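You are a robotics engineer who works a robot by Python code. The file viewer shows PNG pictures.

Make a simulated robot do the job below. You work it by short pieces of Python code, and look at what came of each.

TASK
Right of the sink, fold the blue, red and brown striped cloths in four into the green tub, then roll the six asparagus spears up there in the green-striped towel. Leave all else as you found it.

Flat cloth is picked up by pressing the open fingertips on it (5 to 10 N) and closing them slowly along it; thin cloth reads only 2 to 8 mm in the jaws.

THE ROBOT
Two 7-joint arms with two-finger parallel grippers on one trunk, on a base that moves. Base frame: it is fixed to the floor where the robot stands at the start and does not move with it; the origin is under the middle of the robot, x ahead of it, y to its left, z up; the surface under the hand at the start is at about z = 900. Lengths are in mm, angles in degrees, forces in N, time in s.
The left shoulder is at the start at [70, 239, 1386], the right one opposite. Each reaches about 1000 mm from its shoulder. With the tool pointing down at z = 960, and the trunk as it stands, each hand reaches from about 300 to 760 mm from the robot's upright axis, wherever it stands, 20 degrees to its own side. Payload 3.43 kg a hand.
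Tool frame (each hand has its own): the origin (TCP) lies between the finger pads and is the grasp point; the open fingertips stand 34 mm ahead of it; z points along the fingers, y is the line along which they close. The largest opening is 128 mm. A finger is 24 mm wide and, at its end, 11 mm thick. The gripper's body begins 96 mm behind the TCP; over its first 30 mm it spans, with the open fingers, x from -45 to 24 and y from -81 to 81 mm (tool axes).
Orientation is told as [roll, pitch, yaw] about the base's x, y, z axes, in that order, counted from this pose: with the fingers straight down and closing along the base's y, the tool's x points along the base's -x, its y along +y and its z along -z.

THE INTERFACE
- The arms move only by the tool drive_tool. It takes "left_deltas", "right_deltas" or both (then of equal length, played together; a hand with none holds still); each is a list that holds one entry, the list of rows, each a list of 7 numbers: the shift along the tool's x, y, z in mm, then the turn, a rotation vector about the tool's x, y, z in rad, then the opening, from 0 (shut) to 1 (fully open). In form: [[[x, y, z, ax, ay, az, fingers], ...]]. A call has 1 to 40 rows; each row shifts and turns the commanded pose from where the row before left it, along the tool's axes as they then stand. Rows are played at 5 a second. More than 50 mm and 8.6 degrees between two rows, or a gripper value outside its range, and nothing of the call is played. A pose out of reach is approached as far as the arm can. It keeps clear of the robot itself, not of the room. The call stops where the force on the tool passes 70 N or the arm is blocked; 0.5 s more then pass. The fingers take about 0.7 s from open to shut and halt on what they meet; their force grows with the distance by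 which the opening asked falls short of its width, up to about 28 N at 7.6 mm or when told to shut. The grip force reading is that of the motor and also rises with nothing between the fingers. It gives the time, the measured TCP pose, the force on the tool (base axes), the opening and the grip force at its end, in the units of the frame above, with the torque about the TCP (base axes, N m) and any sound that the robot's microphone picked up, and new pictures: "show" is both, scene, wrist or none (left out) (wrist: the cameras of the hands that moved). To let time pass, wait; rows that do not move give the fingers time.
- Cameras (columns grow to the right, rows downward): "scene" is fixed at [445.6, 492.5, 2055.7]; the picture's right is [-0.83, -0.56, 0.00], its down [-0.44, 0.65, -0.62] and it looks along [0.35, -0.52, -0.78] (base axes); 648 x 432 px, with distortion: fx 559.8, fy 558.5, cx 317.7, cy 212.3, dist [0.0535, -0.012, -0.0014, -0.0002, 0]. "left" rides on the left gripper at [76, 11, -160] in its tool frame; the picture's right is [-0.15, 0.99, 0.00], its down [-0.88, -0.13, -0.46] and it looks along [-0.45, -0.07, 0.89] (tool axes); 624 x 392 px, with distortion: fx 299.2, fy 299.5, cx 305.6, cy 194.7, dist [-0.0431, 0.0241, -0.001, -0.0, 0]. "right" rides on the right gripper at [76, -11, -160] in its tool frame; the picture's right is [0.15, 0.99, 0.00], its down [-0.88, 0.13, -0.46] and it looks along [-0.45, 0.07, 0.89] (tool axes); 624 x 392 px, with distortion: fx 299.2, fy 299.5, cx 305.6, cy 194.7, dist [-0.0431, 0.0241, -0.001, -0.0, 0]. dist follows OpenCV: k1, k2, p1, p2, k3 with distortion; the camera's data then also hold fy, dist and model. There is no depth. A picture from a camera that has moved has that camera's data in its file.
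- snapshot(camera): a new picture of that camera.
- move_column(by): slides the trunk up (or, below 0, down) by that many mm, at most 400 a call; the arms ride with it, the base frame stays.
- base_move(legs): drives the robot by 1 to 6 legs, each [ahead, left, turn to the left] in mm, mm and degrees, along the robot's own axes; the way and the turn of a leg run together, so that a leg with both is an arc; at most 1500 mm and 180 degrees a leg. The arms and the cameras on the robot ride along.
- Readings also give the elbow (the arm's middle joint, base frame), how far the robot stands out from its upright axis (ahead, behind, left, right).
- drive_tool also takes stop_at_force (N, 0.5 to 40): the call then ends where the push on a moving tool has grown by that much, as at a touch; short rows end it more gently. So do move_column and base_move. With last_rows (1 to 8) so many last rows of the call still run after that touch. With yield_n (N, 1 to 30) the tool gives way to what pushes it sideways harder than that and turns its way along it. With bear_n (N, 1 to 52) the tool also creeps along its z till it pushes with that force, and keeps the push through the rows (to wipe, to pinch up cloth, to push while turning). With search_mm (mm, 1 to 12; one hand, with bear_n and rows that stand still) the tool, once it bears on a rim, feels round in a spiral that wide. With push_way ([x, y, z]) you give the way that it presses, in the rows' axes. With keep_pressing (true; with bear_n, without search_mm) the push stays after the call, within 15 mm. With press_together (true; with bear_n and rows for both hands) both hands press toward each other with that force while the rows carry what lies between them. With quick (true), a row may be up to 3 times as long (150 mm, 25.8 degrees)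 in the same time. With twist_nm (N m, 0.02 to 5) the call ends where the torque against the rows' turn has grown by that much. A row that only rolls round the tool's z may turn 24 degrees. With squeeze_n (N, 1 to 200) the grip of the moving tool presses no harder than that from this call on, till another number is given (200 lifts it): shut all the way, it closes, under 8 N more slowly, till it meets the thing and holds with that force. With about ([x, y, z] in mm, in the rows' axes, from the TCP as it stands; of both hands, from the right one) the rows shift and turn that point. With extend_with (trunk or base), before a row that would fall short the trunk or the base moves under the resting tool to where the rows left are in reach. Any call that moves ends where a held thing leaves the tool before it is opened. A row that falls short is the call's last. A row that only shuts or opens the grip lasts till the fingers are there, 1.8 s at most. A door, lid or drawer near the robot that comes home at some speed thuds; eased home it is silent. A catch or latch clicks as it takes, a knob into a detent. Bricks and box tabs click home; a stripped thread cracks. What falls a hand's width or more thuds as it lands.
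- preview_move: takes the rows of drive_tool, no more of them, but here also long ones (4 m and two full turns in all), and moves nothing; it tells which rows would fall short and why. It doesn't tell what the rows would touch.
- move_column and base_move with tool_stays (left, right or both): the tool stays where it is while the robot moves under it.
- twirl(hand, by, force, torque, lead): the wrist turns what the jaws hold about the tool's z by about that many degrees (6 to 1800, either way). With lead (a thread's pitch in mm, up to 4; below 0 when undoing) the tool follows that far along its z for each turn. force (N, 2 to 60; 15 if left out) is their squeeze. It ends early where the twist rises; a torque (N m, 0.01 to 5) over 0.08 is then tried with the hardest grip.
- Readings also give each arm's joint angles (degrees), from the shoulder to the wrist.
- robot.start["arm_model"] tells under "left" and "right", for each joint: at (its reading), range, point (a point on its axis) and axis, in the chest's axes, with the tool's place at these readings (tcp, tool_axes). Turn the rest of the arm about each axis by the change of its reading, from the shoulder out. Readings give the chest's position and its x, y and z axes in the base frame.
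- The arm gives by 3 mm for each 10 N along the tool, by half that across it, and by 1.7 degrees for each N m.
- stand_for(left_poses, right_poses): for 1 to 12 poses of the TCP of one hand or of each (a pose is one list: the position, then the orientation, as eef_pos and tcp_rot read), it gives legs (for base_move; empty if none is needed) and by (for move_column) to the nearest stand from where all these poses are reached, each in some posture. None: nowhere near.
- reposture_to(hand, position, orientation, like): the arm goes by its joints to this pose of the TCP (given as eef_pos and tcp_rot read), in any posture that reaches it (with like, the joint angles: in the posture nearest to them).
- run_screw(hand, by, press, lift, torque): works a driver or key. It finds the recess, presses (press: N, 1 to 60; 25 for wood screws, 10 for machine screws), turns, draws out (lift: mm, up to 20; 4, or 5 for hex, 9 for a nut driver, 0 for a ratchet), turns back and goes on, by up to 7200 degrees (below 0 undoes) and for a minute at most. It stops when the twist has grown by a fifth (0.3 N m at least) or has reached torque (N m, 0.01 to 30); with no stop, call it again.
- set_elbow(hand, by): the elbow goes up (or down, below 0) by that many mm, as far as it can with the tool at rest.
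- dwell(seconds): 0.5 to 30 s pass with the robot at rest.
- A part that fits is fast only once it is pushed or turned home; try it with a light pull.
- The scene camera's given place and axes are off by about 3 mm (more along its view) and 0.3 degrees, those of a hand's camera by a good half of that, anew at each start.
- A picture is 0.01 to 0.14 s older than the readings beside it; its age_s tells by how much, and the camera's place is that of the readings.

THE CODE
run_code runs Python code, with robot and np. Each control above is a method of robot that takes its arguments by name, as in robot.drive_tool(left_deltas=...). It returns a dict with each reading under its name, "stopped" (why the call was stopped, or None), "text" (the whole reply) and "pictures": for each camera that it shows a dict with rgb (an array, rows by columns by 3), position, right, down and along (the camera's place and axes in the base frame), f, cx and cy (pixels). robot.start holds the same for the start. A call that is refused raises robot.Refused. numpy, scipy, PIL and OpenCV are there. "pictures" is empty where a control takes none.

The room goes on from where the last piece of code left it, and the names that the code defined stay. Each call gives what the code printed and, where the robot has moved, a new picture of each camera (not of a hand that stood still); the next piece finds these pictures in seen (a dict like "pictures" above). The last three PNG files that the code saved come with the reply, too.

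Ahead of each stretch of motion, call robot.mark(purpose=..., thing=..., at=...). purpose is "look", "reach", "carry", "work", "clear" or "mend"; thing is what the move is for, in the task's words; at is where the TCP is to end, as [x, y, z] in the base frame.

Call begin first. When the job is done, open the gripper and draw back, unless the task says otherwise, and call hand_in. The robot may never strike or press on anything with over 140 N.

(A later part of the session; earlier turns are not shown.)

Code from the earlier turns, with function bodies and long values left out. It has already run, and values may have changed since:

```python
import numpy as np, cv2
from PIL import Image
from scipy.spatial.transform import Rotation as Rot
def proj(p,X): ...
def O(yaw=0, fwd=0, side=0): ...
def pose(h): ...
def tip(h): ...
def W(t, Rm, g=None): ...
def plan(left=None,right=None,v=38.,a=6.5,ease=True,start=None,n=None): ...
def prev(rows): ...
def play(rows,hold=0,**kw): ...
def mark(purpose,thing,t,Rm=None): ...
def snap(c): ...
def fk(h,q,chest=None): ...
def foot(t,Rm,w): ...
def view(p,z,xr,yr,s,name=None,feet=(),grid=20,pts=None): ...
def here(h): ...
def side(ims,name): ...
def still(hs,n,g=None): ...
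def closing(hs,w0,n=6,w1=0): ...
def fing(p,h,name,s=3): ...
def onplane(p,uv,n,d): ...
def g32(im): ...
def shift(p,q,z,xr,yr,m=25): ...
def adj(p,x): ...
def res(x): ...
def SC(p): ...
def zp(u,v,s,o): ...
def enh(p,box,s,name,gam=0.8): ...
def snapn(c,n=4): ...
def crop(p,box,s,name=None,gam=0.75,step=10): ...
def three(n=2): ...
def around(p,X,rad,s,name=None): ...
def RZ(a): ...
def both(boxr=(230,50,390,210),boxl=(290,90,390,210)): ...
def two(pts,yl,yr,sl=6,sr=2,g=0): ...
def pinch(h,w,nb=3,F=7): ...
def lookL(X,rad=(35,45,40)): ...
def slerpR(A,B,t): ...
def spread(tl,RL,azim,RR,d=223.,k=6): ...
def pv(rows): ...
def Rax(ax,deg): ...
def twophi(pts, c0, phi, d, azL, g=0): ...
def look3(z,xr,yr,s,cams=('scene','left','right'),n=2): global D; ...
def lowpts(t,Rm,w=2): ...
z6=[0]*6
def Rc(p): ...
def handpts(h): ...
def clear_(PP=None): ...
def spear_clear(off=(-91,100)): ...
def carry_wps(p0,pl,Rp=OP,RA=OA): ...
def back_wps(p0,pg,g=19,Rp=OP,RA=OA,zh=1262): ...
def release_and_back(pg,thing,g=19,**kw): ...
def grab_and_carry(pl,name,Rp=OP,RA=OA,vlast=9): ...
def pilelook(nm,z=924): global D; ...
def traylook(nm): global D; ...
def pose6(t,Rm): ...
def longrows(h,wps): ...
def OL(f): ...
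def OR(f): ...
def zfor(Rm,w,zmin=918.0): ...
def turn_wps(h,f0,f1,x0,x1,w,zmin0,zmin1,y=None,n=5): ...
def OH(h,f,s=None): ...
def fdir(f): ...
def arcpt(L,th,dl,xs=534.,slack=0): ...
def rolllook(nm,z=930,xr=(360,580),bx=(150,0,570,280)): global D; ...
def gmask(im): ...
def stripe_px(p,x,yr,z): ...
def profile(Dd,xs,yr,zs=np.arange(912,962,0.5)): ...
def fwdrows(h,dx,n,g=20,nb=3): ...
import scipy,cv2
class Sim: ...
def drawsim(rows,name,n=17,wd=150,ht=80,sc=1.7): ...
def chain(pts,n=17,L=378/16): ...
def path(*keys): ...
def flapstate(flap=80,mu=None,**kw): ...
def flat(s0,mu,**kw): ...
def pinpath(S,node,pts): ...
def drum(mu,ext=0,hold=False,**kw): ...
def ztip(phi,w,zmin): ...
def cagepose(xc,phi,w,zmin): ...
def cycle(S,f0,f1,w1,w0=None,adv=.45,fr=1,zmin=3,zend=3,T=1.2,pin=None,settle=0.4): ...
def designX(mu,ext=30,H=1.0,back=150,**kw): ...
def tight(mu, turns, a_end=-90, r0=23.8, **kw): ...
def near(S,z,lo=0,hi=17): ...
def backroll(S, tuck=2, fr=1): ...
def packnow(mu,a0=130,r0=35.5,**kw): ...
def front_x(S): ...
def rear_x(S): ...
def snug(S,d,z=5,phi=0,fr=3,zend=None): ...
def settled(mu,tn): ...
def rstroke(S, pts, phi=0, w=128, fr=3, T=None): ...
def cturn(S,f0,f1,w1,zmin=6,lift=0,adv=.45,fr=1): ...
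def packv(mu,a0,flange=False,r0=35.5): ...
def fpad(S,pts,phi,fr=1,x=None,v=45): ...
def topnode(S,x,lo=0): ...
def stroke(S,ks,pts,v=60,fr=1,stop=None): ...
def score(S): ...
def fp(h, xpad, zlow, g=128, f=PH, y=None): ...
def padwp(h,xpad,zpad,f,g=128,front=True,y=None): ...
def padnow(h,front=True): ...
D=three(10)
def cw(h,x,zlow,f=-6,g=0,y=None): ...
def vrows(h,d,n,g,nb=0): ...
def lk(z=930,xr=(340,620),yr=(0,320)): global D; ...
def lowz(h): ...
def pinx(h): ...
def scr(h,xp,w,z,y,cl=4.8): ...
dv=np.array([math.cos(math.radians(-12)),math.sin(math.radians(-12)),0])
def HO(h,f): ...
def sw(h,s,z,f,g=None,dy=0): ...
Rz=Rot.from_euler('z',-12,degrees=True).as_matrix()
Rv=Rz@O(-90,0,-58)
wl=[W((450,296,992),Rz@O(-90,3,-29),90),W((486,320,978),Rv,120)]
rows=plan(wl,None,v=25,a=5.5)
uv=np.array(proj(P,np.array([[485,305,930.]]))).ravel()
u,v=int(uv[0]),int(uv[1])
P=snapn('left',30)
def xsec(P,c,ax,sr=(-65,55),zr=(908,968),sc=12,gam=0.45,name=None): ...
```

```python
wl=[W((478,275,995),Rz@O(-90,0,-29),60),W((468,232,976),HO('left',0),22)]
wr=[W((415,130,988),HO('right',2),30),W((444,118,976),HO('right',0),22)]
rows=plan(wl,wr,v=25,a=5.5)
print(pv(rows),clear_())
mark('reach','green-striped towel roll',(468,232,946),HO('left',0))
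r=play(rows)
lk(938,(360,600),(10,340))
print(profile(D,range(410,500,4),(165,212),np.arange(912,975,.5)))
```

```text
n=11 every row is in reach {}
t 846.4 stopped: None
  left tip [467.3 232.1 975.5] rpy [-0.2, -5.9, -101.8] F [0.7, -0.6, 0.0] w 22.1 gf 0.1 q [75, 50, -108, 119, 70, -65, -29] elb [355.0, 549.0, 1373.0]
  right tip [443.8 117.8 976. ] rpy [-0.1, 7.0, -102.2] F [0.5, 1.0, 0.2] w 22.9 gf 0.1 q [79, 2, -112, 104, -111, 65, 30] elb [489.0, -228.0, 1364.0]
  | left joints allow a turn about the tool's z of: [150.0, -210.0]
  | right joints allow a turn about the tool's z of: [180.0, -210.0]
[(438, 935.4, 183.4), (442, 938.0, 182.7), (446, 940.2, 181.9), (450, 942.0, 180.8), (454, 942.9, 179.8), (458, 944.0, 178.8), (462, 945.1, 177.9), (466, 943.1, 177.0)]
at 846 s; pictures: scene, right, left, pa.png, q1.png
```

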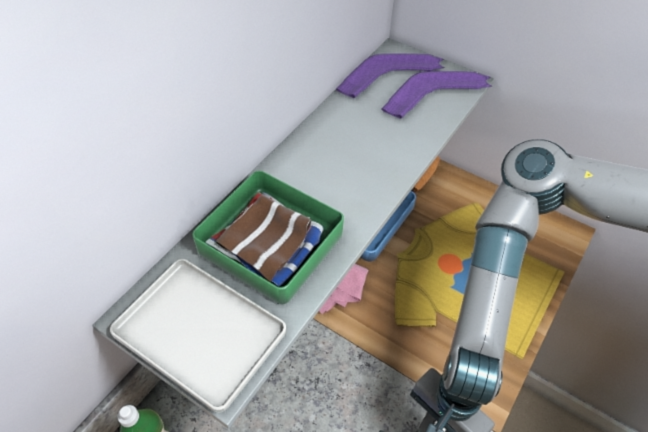

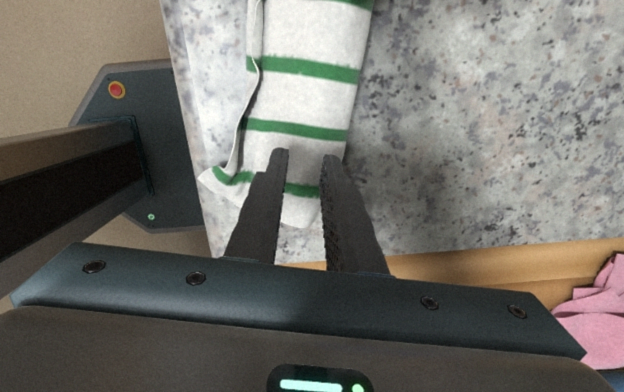

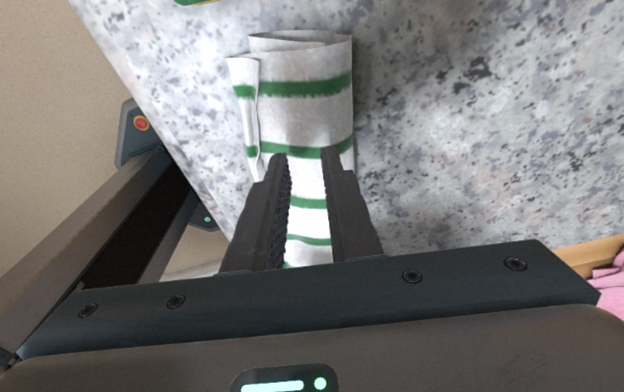

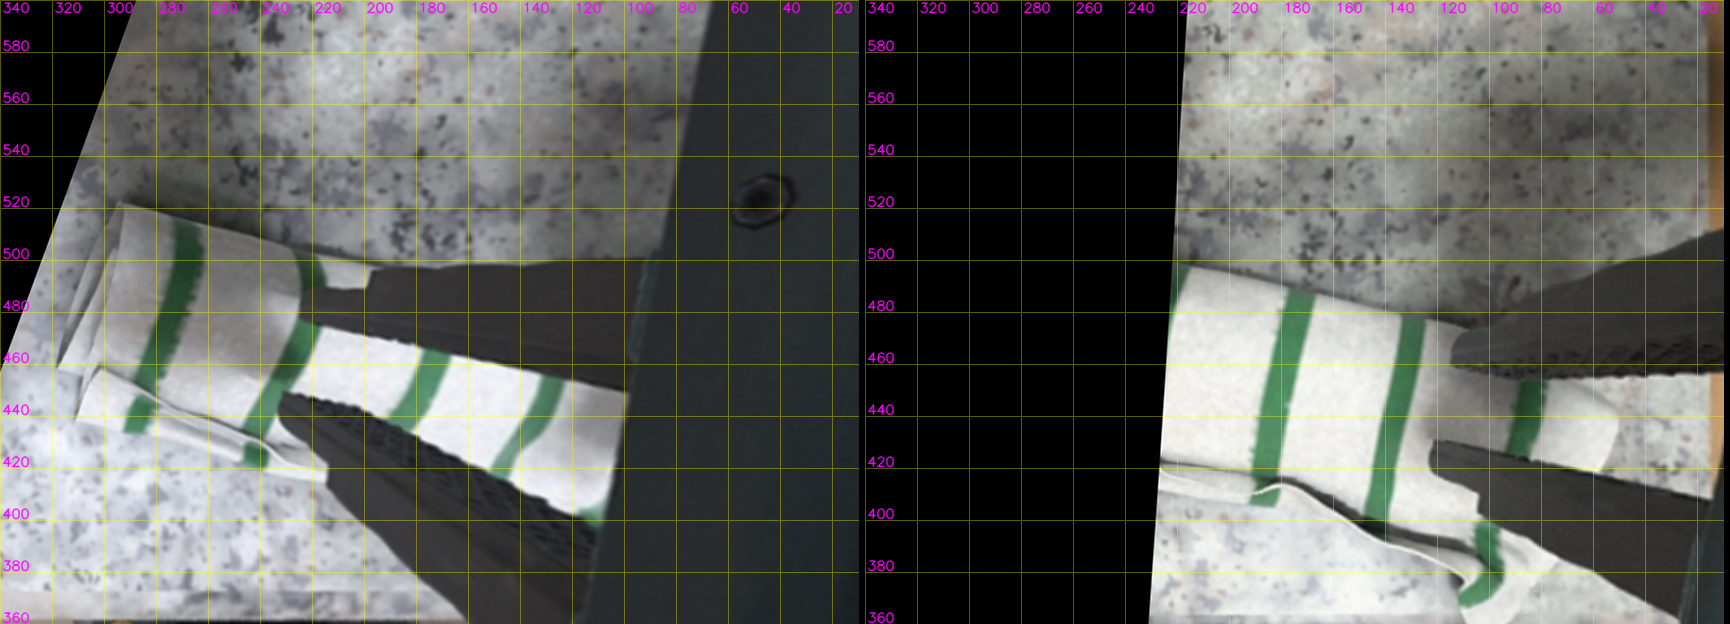

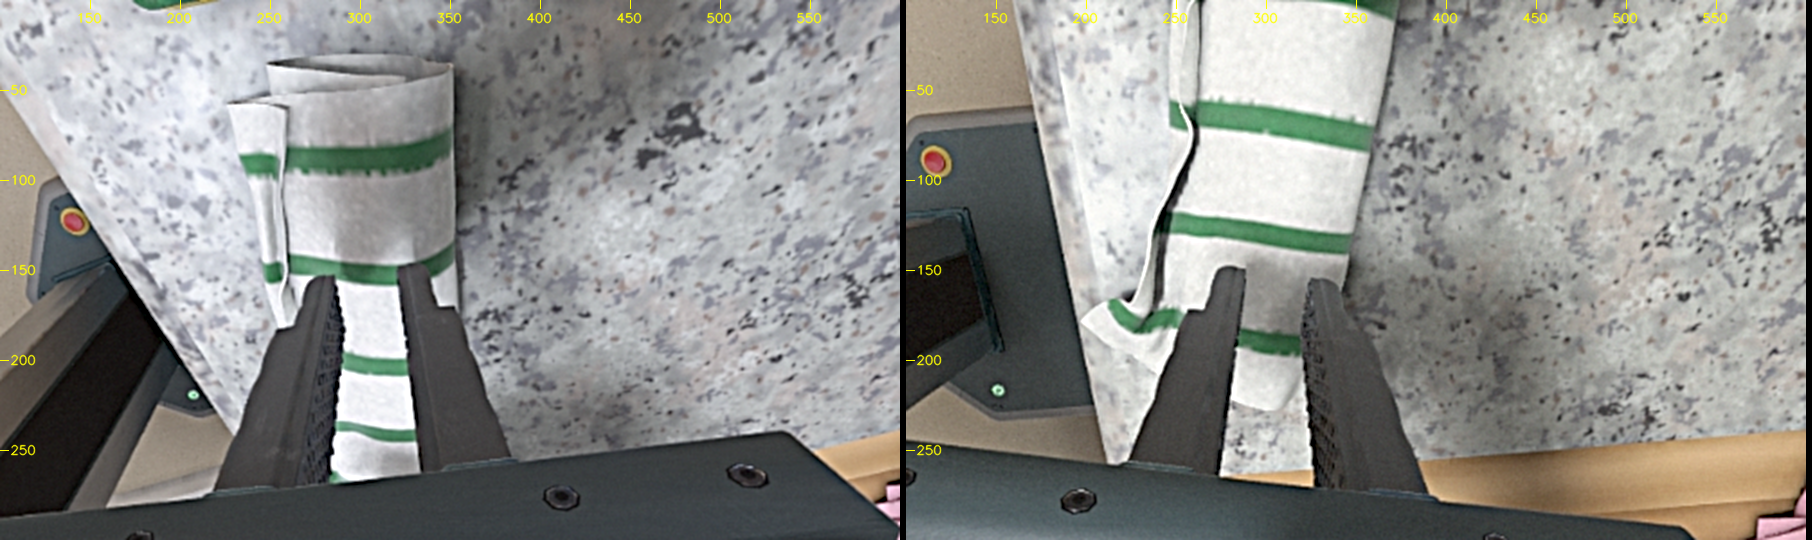

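```python
T0={h:tip(h) for h in('left','right')}
wp={h:[sw(h,-12,962,12,21),sw(h,-16.5,949,19,21)] for h in T0}
rows=plan(wp['left'],wp['right'],v=10,a=5)
print(pv(rows),clear_())
mark('reach','green-striped towel roll',wp['left'][-1][0]+[3,0,-8],HO('left',19))
r=play(rows)
seq=[z6+[21/128]]*8
r=play({'left':seq,'right':seq},bear_n=4.5,squeeze_n=12)
lk(938,(360,600),(10,340))
```

```text
n=6 every row is in reach {}
t 848.3 stopped: None
  left tip [451.6 235.2 949.2] rpy [19.1, -6.1, -101.9] F [0.9, -0.5, -0.8] w 22.1 gf 0.1 q [63, 57, -107, 130, 33, -60, -12] elb [296.0, 583.0, 1333.0]
  right tip [427.4 121.1 949.7] rpy [18.9, 6.9, -101.9] F [-0.1, 1.8, 0.6] w 22.9 gf 0.0 q [76, -6, -121, 109, -133, 78, 52] elb [477.0, -166.0, 1342.0]
  | left joints allow a turn about the tool's z of: [190.0, -280.0]
  | right joints allow a turn about the tool's z of: [160.0, -240.0]
t 850.5 stopped: None
  left tip [454.3 234.  942.2] rpy [19.5, -5.9, -101.9] F [1.0, 0.4, 4.6] w 19.5 gf 0.9 q [62, 57, -107, 129, 32, -60, -11] elb [297.0, 580.0, 1328.0]
  right tip [429.4 121.6 943.3] rpy [19.0, 6.8, -101.9] F [-1.1, 0.8, 3.7] w 20.0 gf 0.3 q [76, -6, -121, 108, -133, 78, 52] elb [476.0, -165.0, 1338.0]
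  | left_mean force: [0.61, -0.27, 1.81]
  | right_mean force: [-0.36, 1.39, 1.54]
  | left joints allow a turn about the tool's z of: [190.0, -280.0]
  | right joints allow a turn about the tool's z of: [160.0, -240.0]
at 851 s; pictures: scene, right, left, pa.png, q1.png
```

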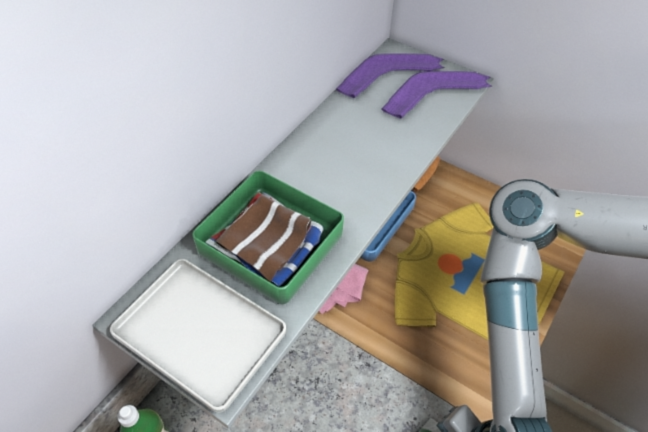

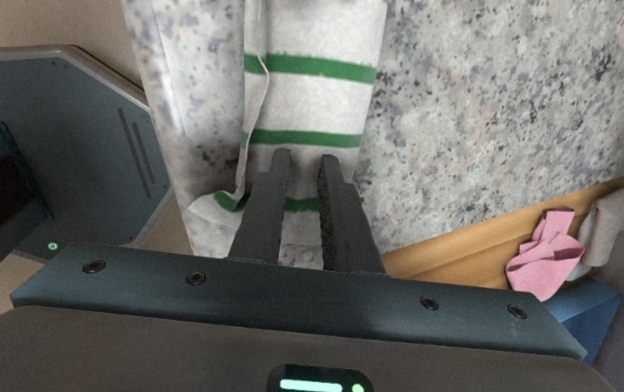

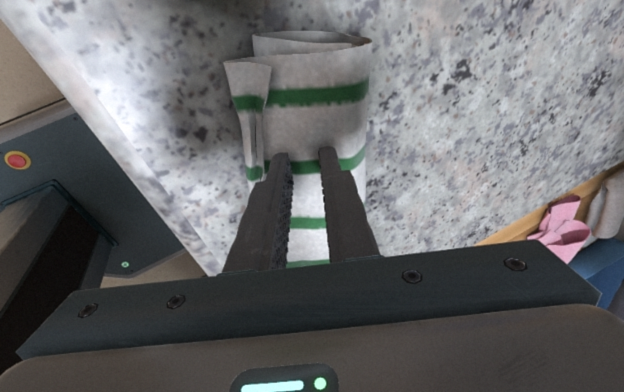

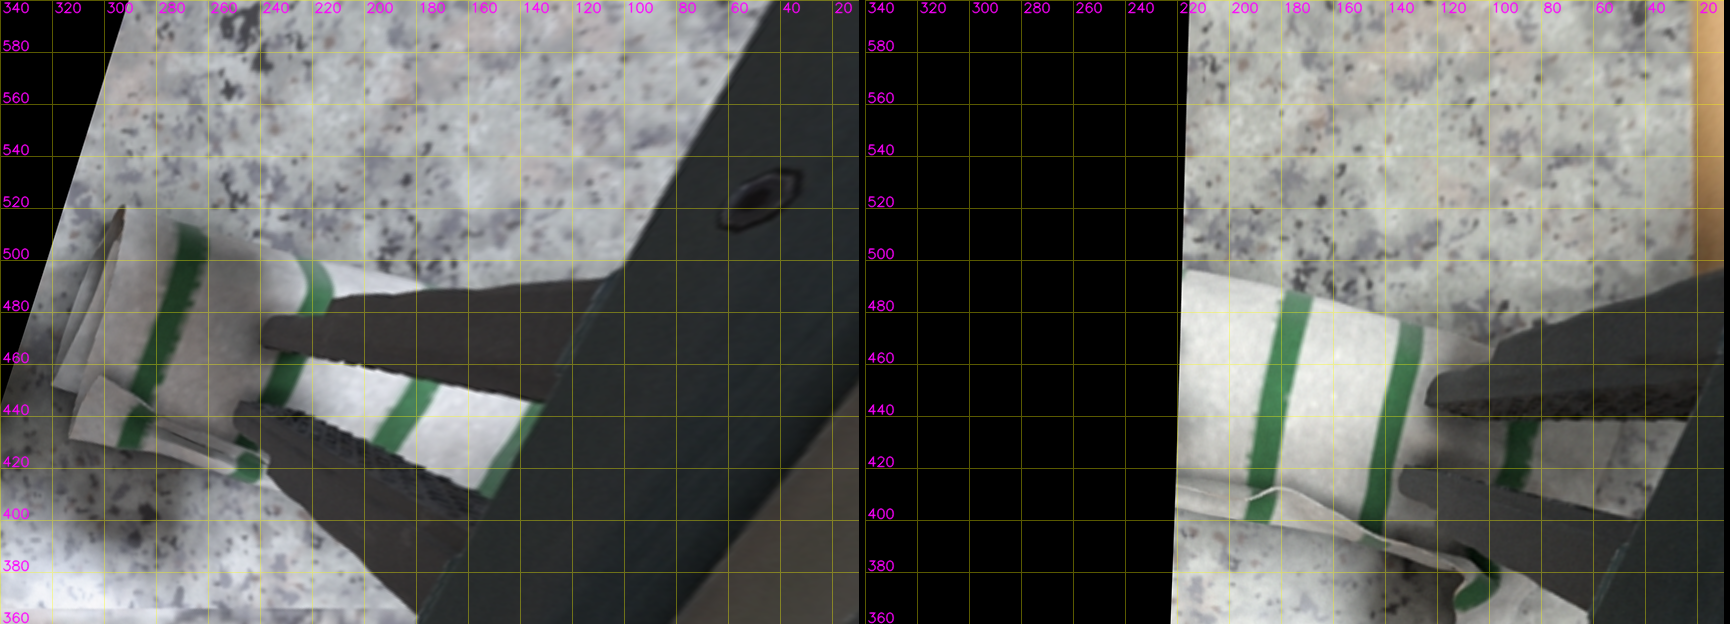

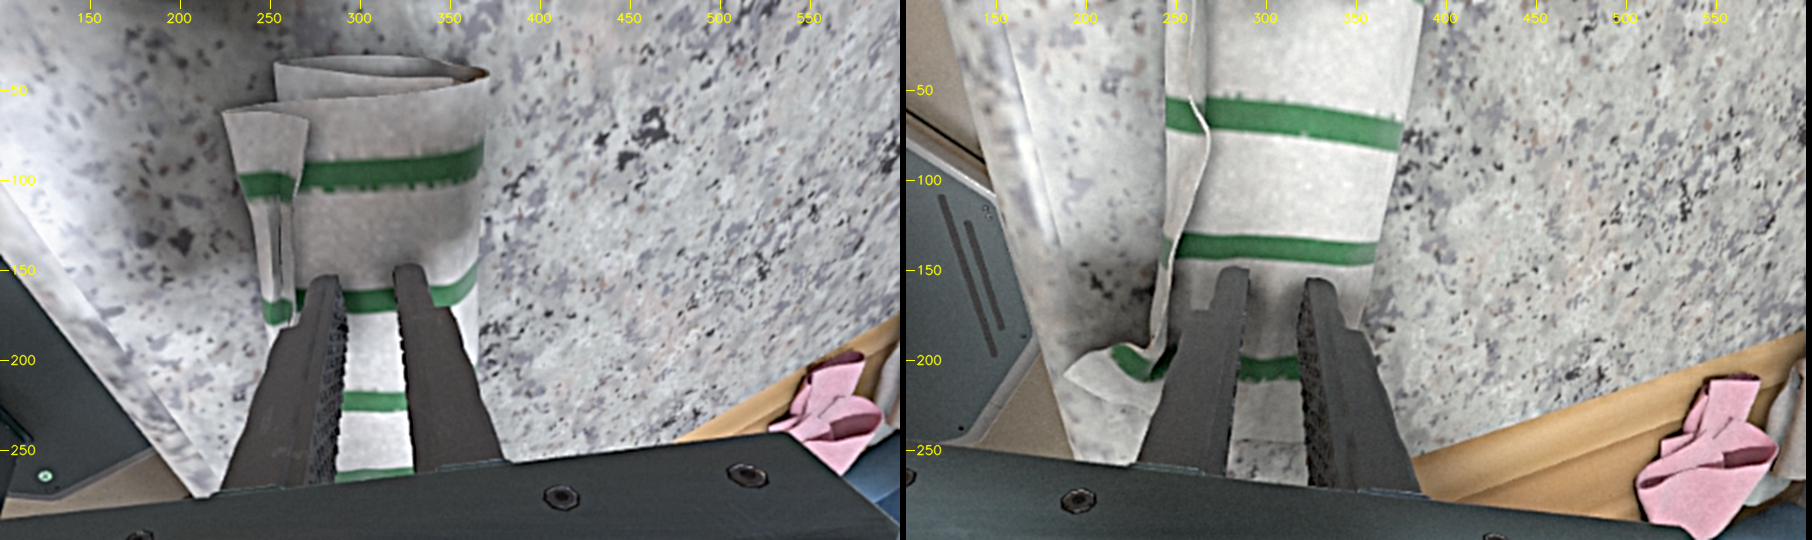

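```python
print(T0, dv, tip('left'), tip('right'), z6)
```

```text
{'left': array([467.26912756, 232.10320196, 975.48031026]), 'right': array([443.81763415, 117.76251322, 975.95348224])} [ 0.9781476  -0.20791169  0.        ] [454.32618653 234.03601977 942.21996301] [429.41632348 121.64206405 943.27851068] [0, 0, 0, 0, 0, 0]
at 851 s; pictures: none, as the robot has not moved
```

```python
mark('work','green-striped towel',tip('left'),pose('left')[1])
r=play({h:[z6+[12/128],z6+[0.],z6+[0.],z6+[0.]] for h in('left','right')},bear_n=4.5)
print(tip('left'),tip('right'))
lk(938,(360,600),(10,340))
```

```text
t 852.5 stopped: None
  left tip [454.5 233.8 943.2] rpy [19.4, -5.8, -102.1] F [1.0, -0.2, 5.0] w 0.0 gf 21.9 q [62, 56, -107, 129, 32, -60, -12] elb [298.0, 580.0, 1329.0]
  right tip [429.5 122.3 945.2] rpy [19.2, 6.9, -101.8] F [0.3, 2.7, 4.3] w 2.6 gf 11.9 q [76, -6, -121, 108, -133, 78, 52] elb [476.0, -165.0, 1339.0]
  | left_mean force: [0.82, -0.39, 5.52]
  | right_mean force: [-0.25, 2.2, 5.38]
  | left joints allow a turn about the tool's z of: [190.0, -280.0]
  | right joints allow a turn about the tool's z of: [160.0, -240.0]
[454.46323539 233.76384603 943.1946031 ] [429.53400557 122.2893657  945.22375645]
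at 853 s; pictures: scene, right, left, pa.png, q1.png
```

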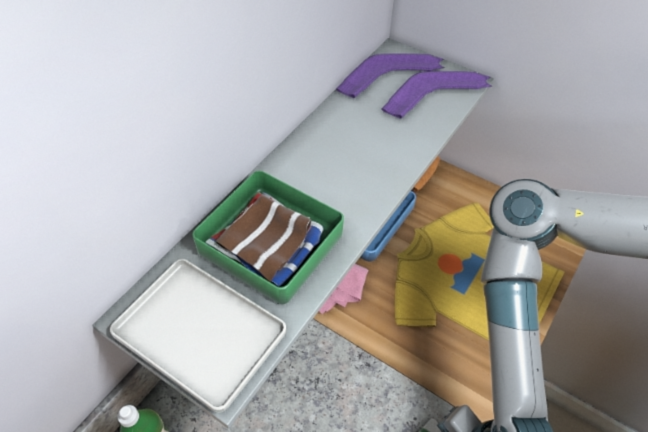

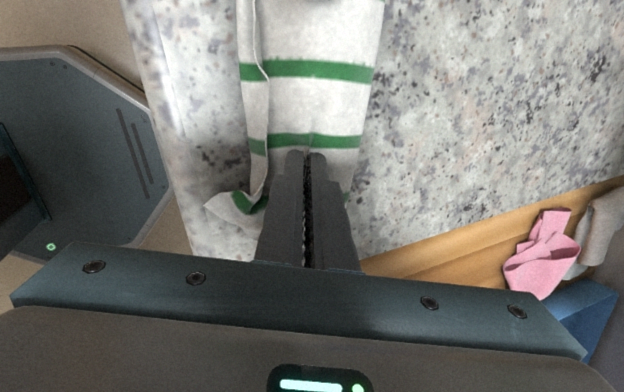

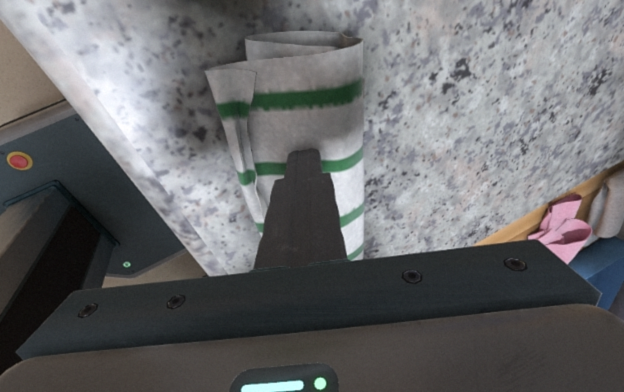

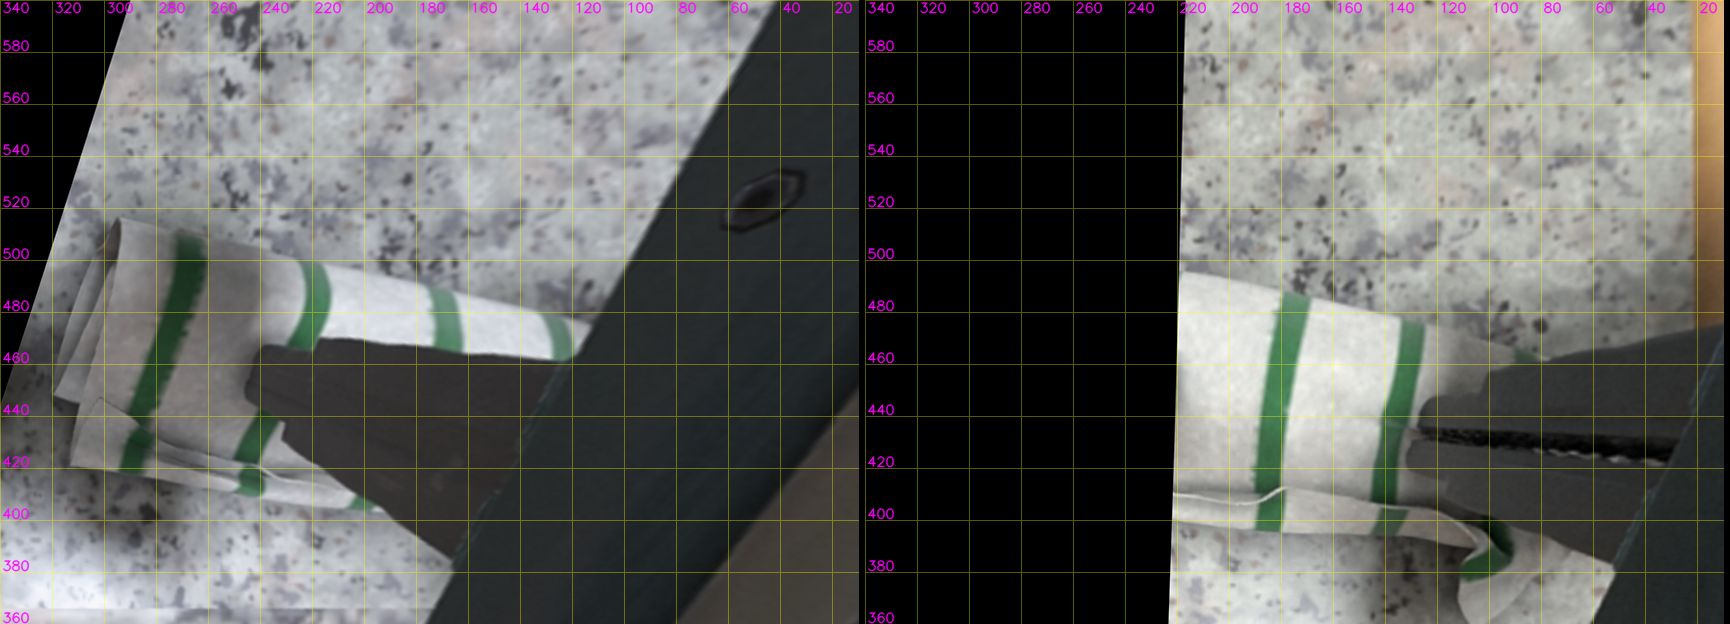

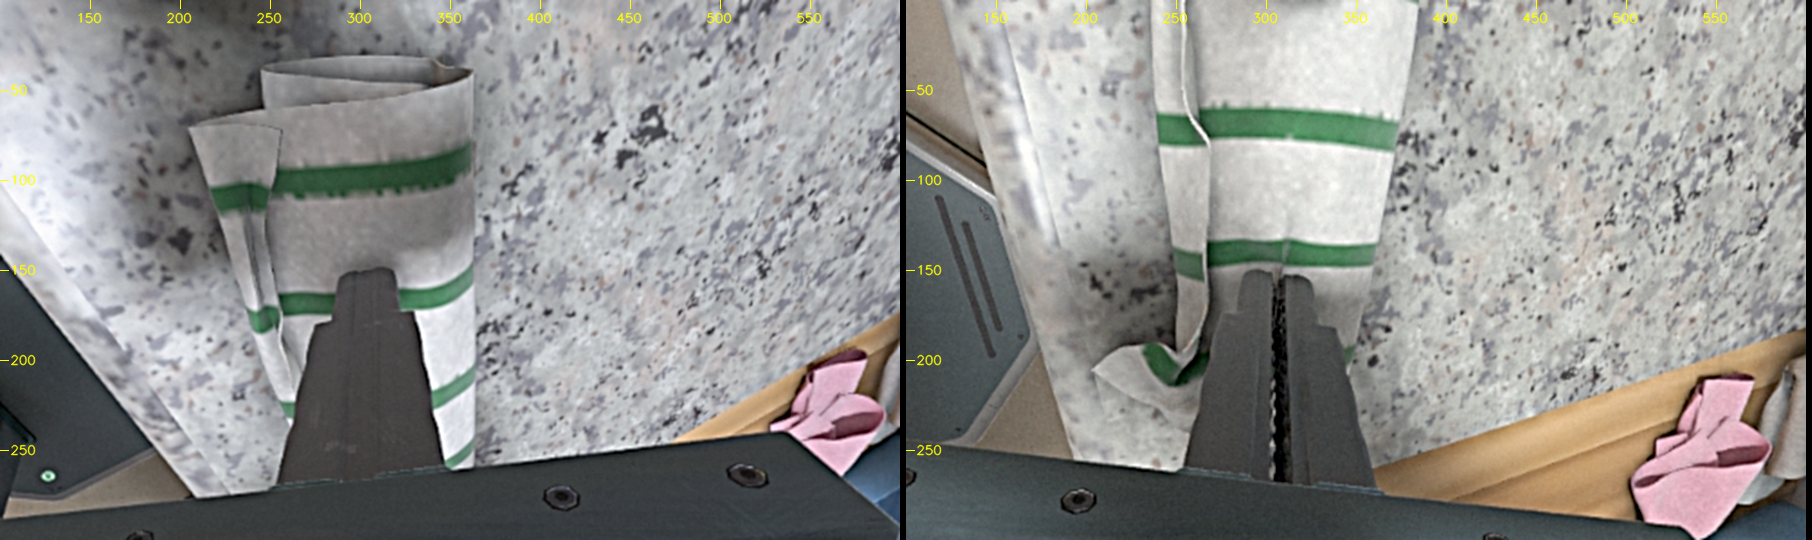

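```python
mark('mend','green-striped towel',tip('left'),pose('left')[1])
r=play({'left':[[0,0,-5,0,0,0,0.],[0,1.5,0,0,0,0,30/128],z6+[30/128],[0,0,4,0,0,0,30/128]]})
r=play({'left':[z6+[30/128]]*3},bear_n=6.5)
lk(938,(360,600),(10,340))
```

```text
t 853.7 stopped: None
  left tip [454.9 233.6 942.9] rpy [19.3, -5.9, -102.1] F [0.7, -0.5, 0.5] w 29.9 gf 0.0 q [62, 56, -107, 129, 32, -60, -12] elb [298.0, 579.0, 1328.0]
  | left joints allow a turn about the tool's z of: [190.0, -280.0]
t 854.5 stopped: None
  left tip [456.5 233.5 941.4] rpy [19.6, -5.8, -102.1] F [0.1, -0.2, 5.2] w 30.2 gf 0.9 q [62, 56, -107, 128, 32, -60, -12] elb [298.1, 579.0, 1327.0]
  | left_mean force: [0.53, -0.28, 2.9]
  | right_mean force: [0.66, 2.42, 4.19]
  | left joints allow a turn about the tool's z of: [190.0, -280.0]
at 855 s; pictures: scene, left, pa.png, q1.png
```

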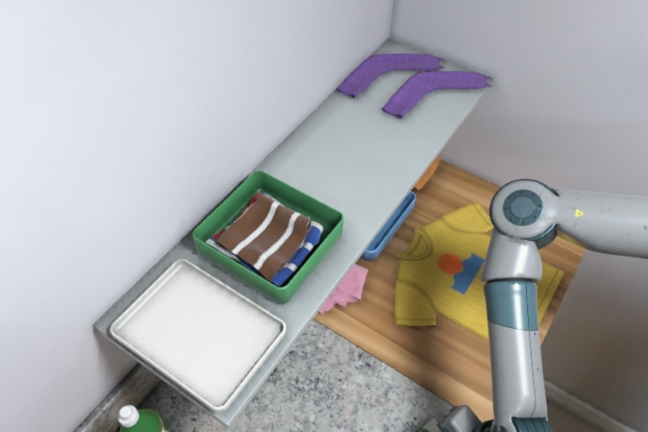

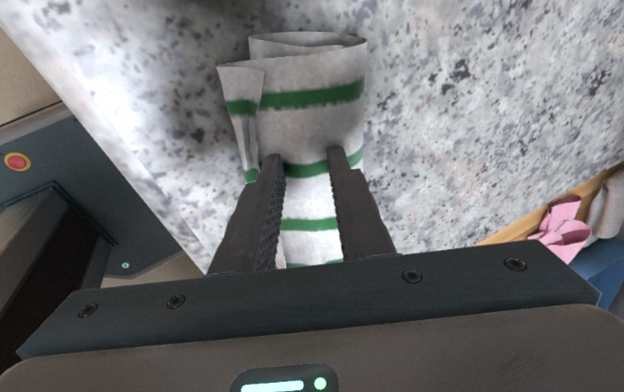

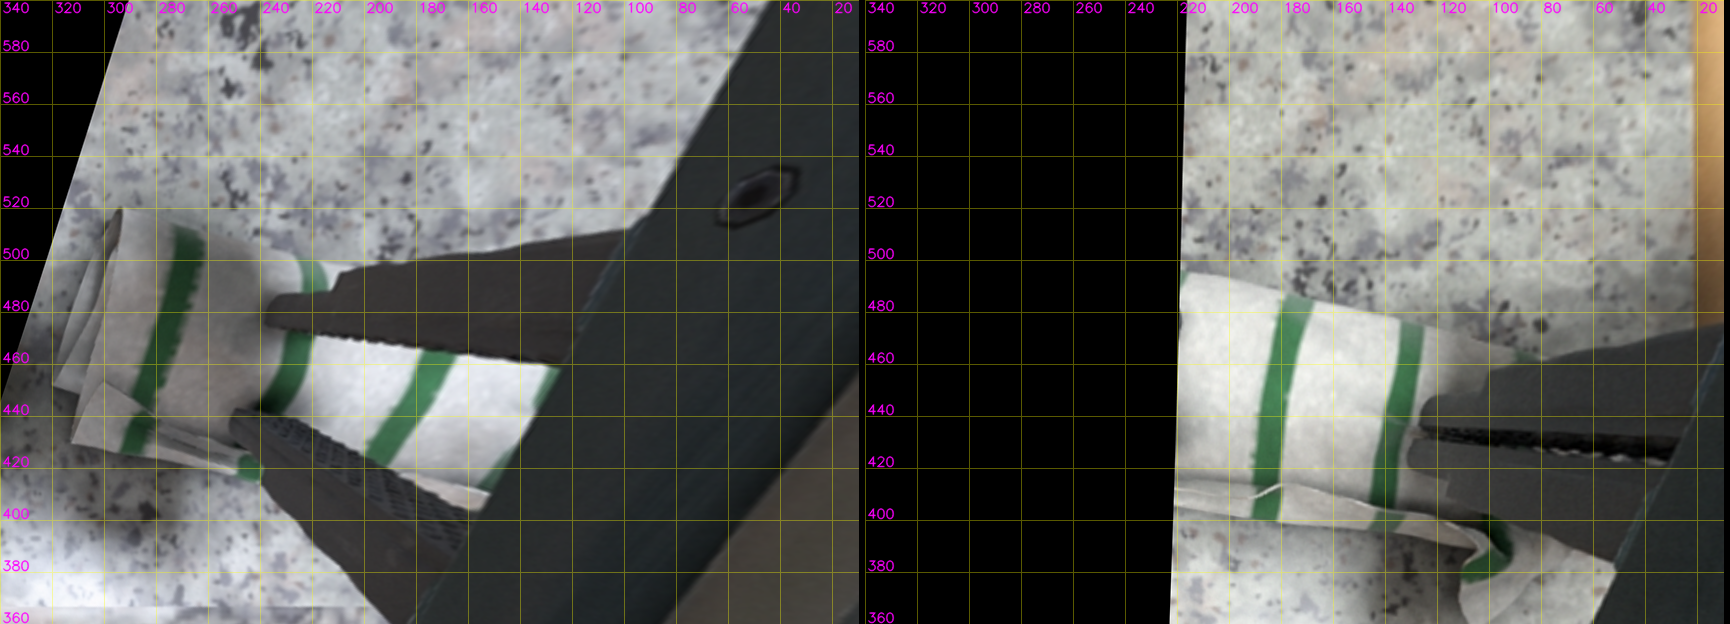

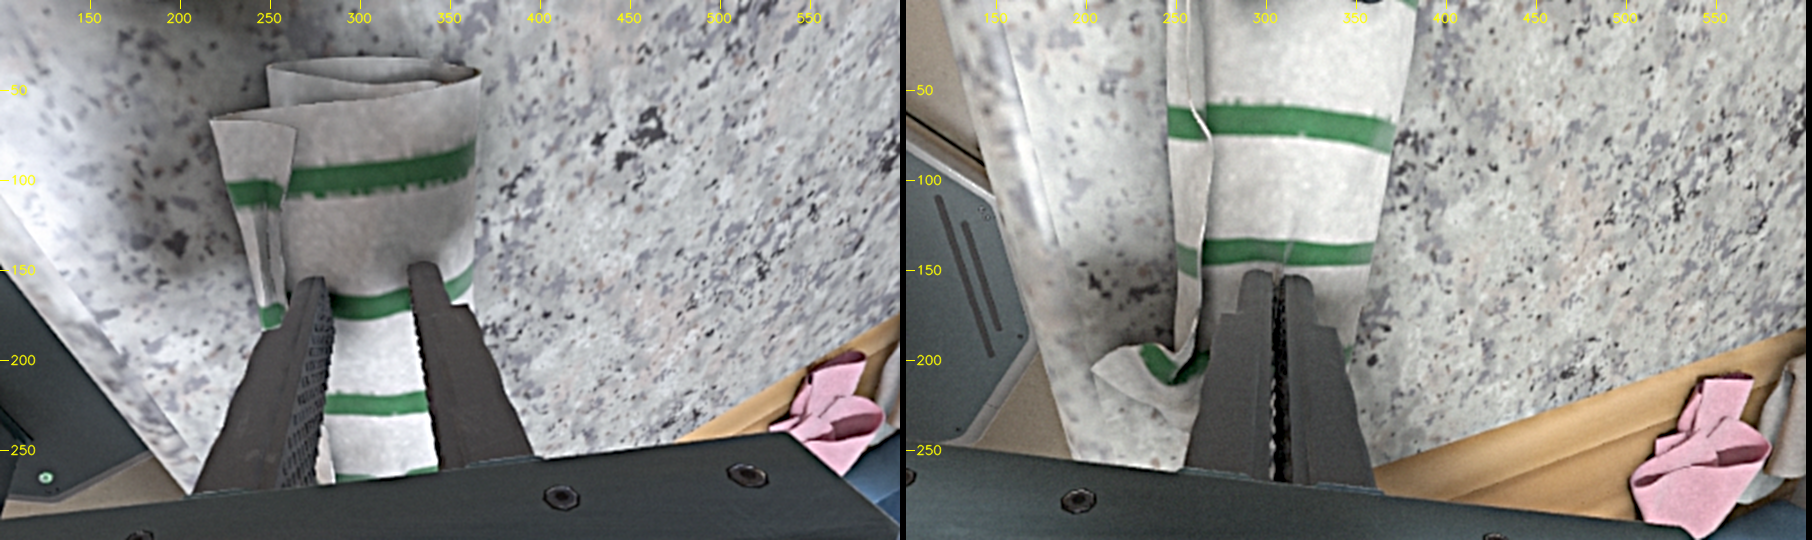

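```python
mark('work','green-striped towel',tip('left'),pose('left')[1])
r=play({'left':[z6+[30/128],z6+[22/128],z6+[22/128],z6+[22/128],z6+[14/128],z6+[14/128],z6+[14/128],z6+[0.],z6+[0.]]},bear_n=6.5)
lk(938,(360,600),(10,340))
```

```text
t 858.5 stopped: None
  left tip [455.7 233.6 944. ] rpy [19.4, -5.7, -101.9] F [-0.4, -0.5, 8.7] w 3.9 gf 12.9 q [62, 56, -107, 129, 32, -60, -12] elb [299.0, 579.0, 1328.0]
  | left_mean force: [1.59, -0.22, 8.49]
  | right_mean force: [-0.5, 2.25, 4.28]
  | left joints allow a turn about the tool's z of: [190.0, -280.0]
at 859 s; pictures: scene, left, pa.png, q1.png
```

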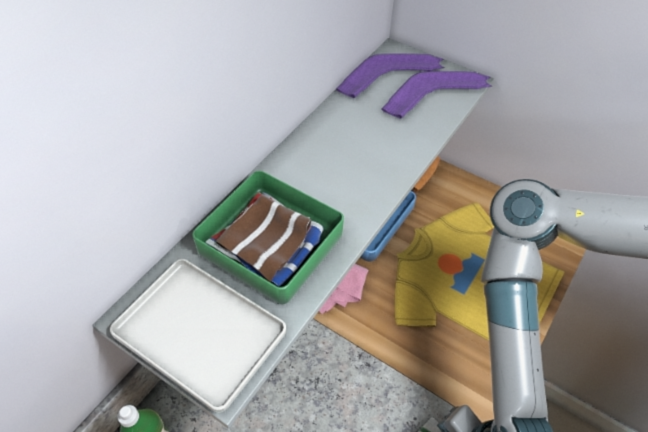

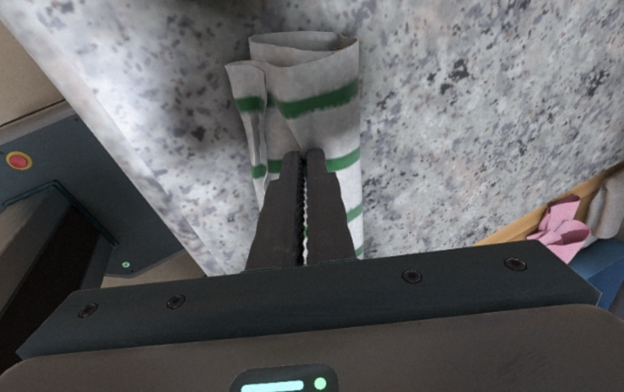

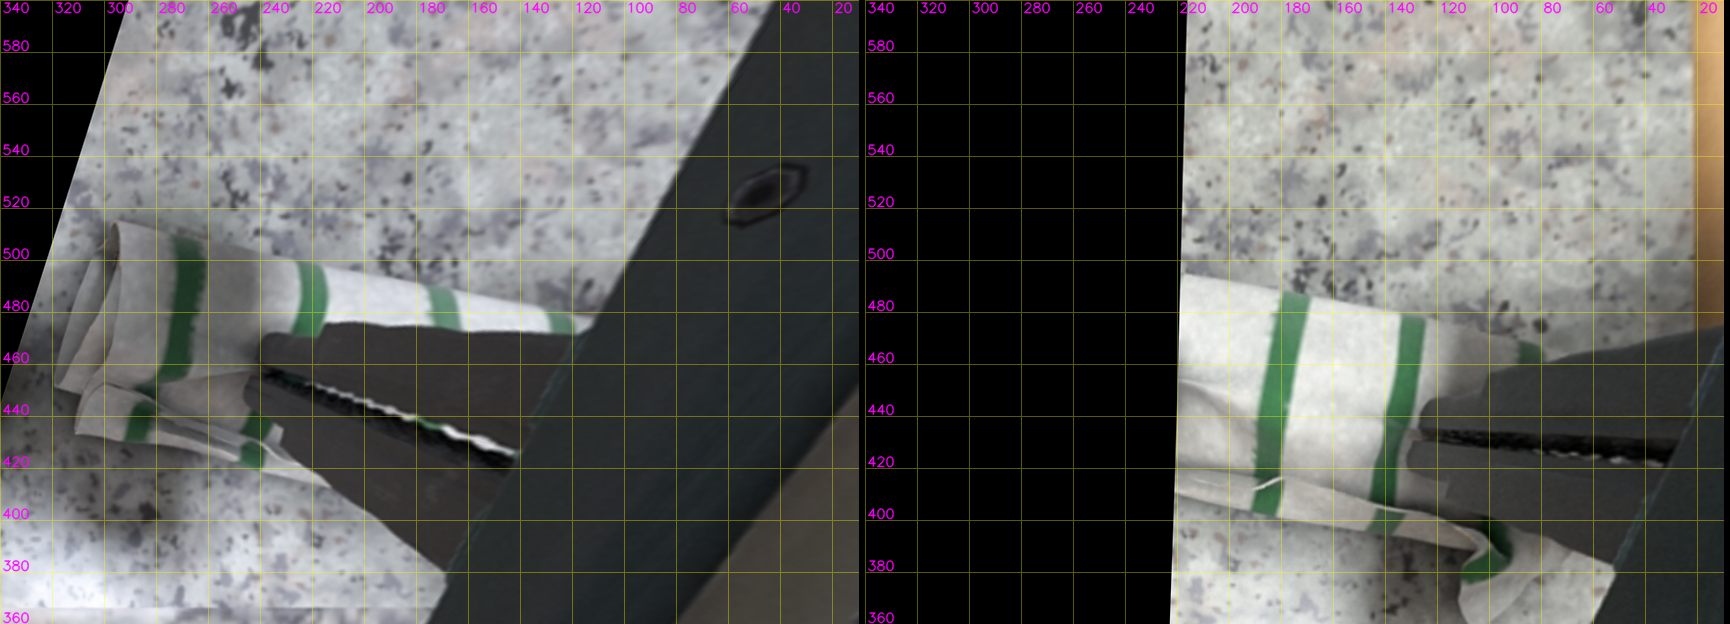

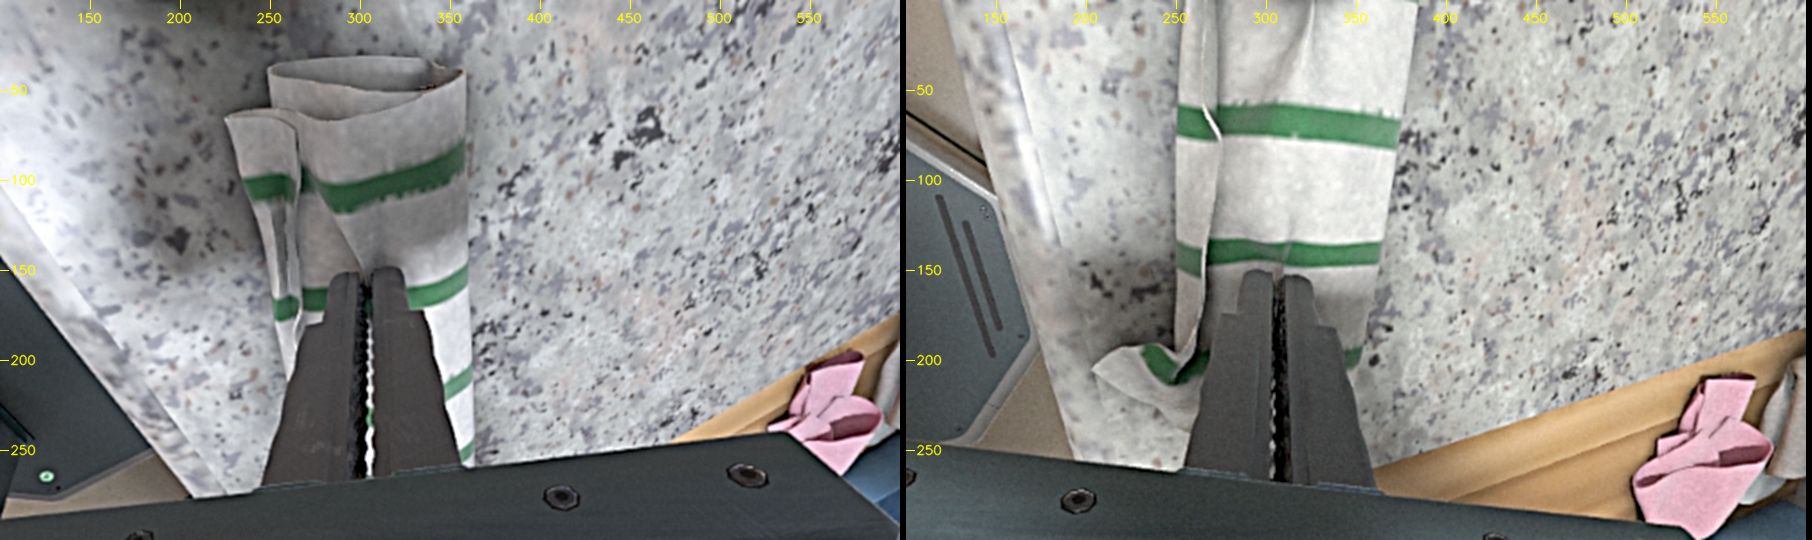

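```python
Dprev=D
mark('work','green-striped towel',sw('left',3,952,15)[0],HO('left',15))
rows=plan(left=[sw('left',-11,949,18),sw('left',3,953,15)],right=[sw('right',-12,949,18),sw('right',3,953,15)],v=5)
print(pv(rows))
r=play(rows,hold=1)
lk(938,(360,600),(10,340))
```

```text
n=6 every row is in reach
t 860.1 stopped: None
  left tip [470.5 231.3 949.4] rpy [14.8, -6.3, -102.2] F [0.2, -1.5, -0.3] w 3.6 gf 12.8 q [66, 55, -107, 125, 43, -59, -17] elb [317.0, 571.0, 1342.0]
  right tip [447.1 117.1 951.5] rpy [15.0, 7.0, -102.2] F [-0.2, 2.2, -0.1] w 2.6 gf 12.2 q [77, -3, -119, 107, -129, 73, 46] elb [482.0, -188.0, 1350.0]
  | left joints allow a turn about the tool's z of: [180.0, -280.0]
  | right joints allow a turn about the tool's z of: [170.0, -240.0]
at 860 s; pictures: scene, right, left, pa.png, q1.png
```

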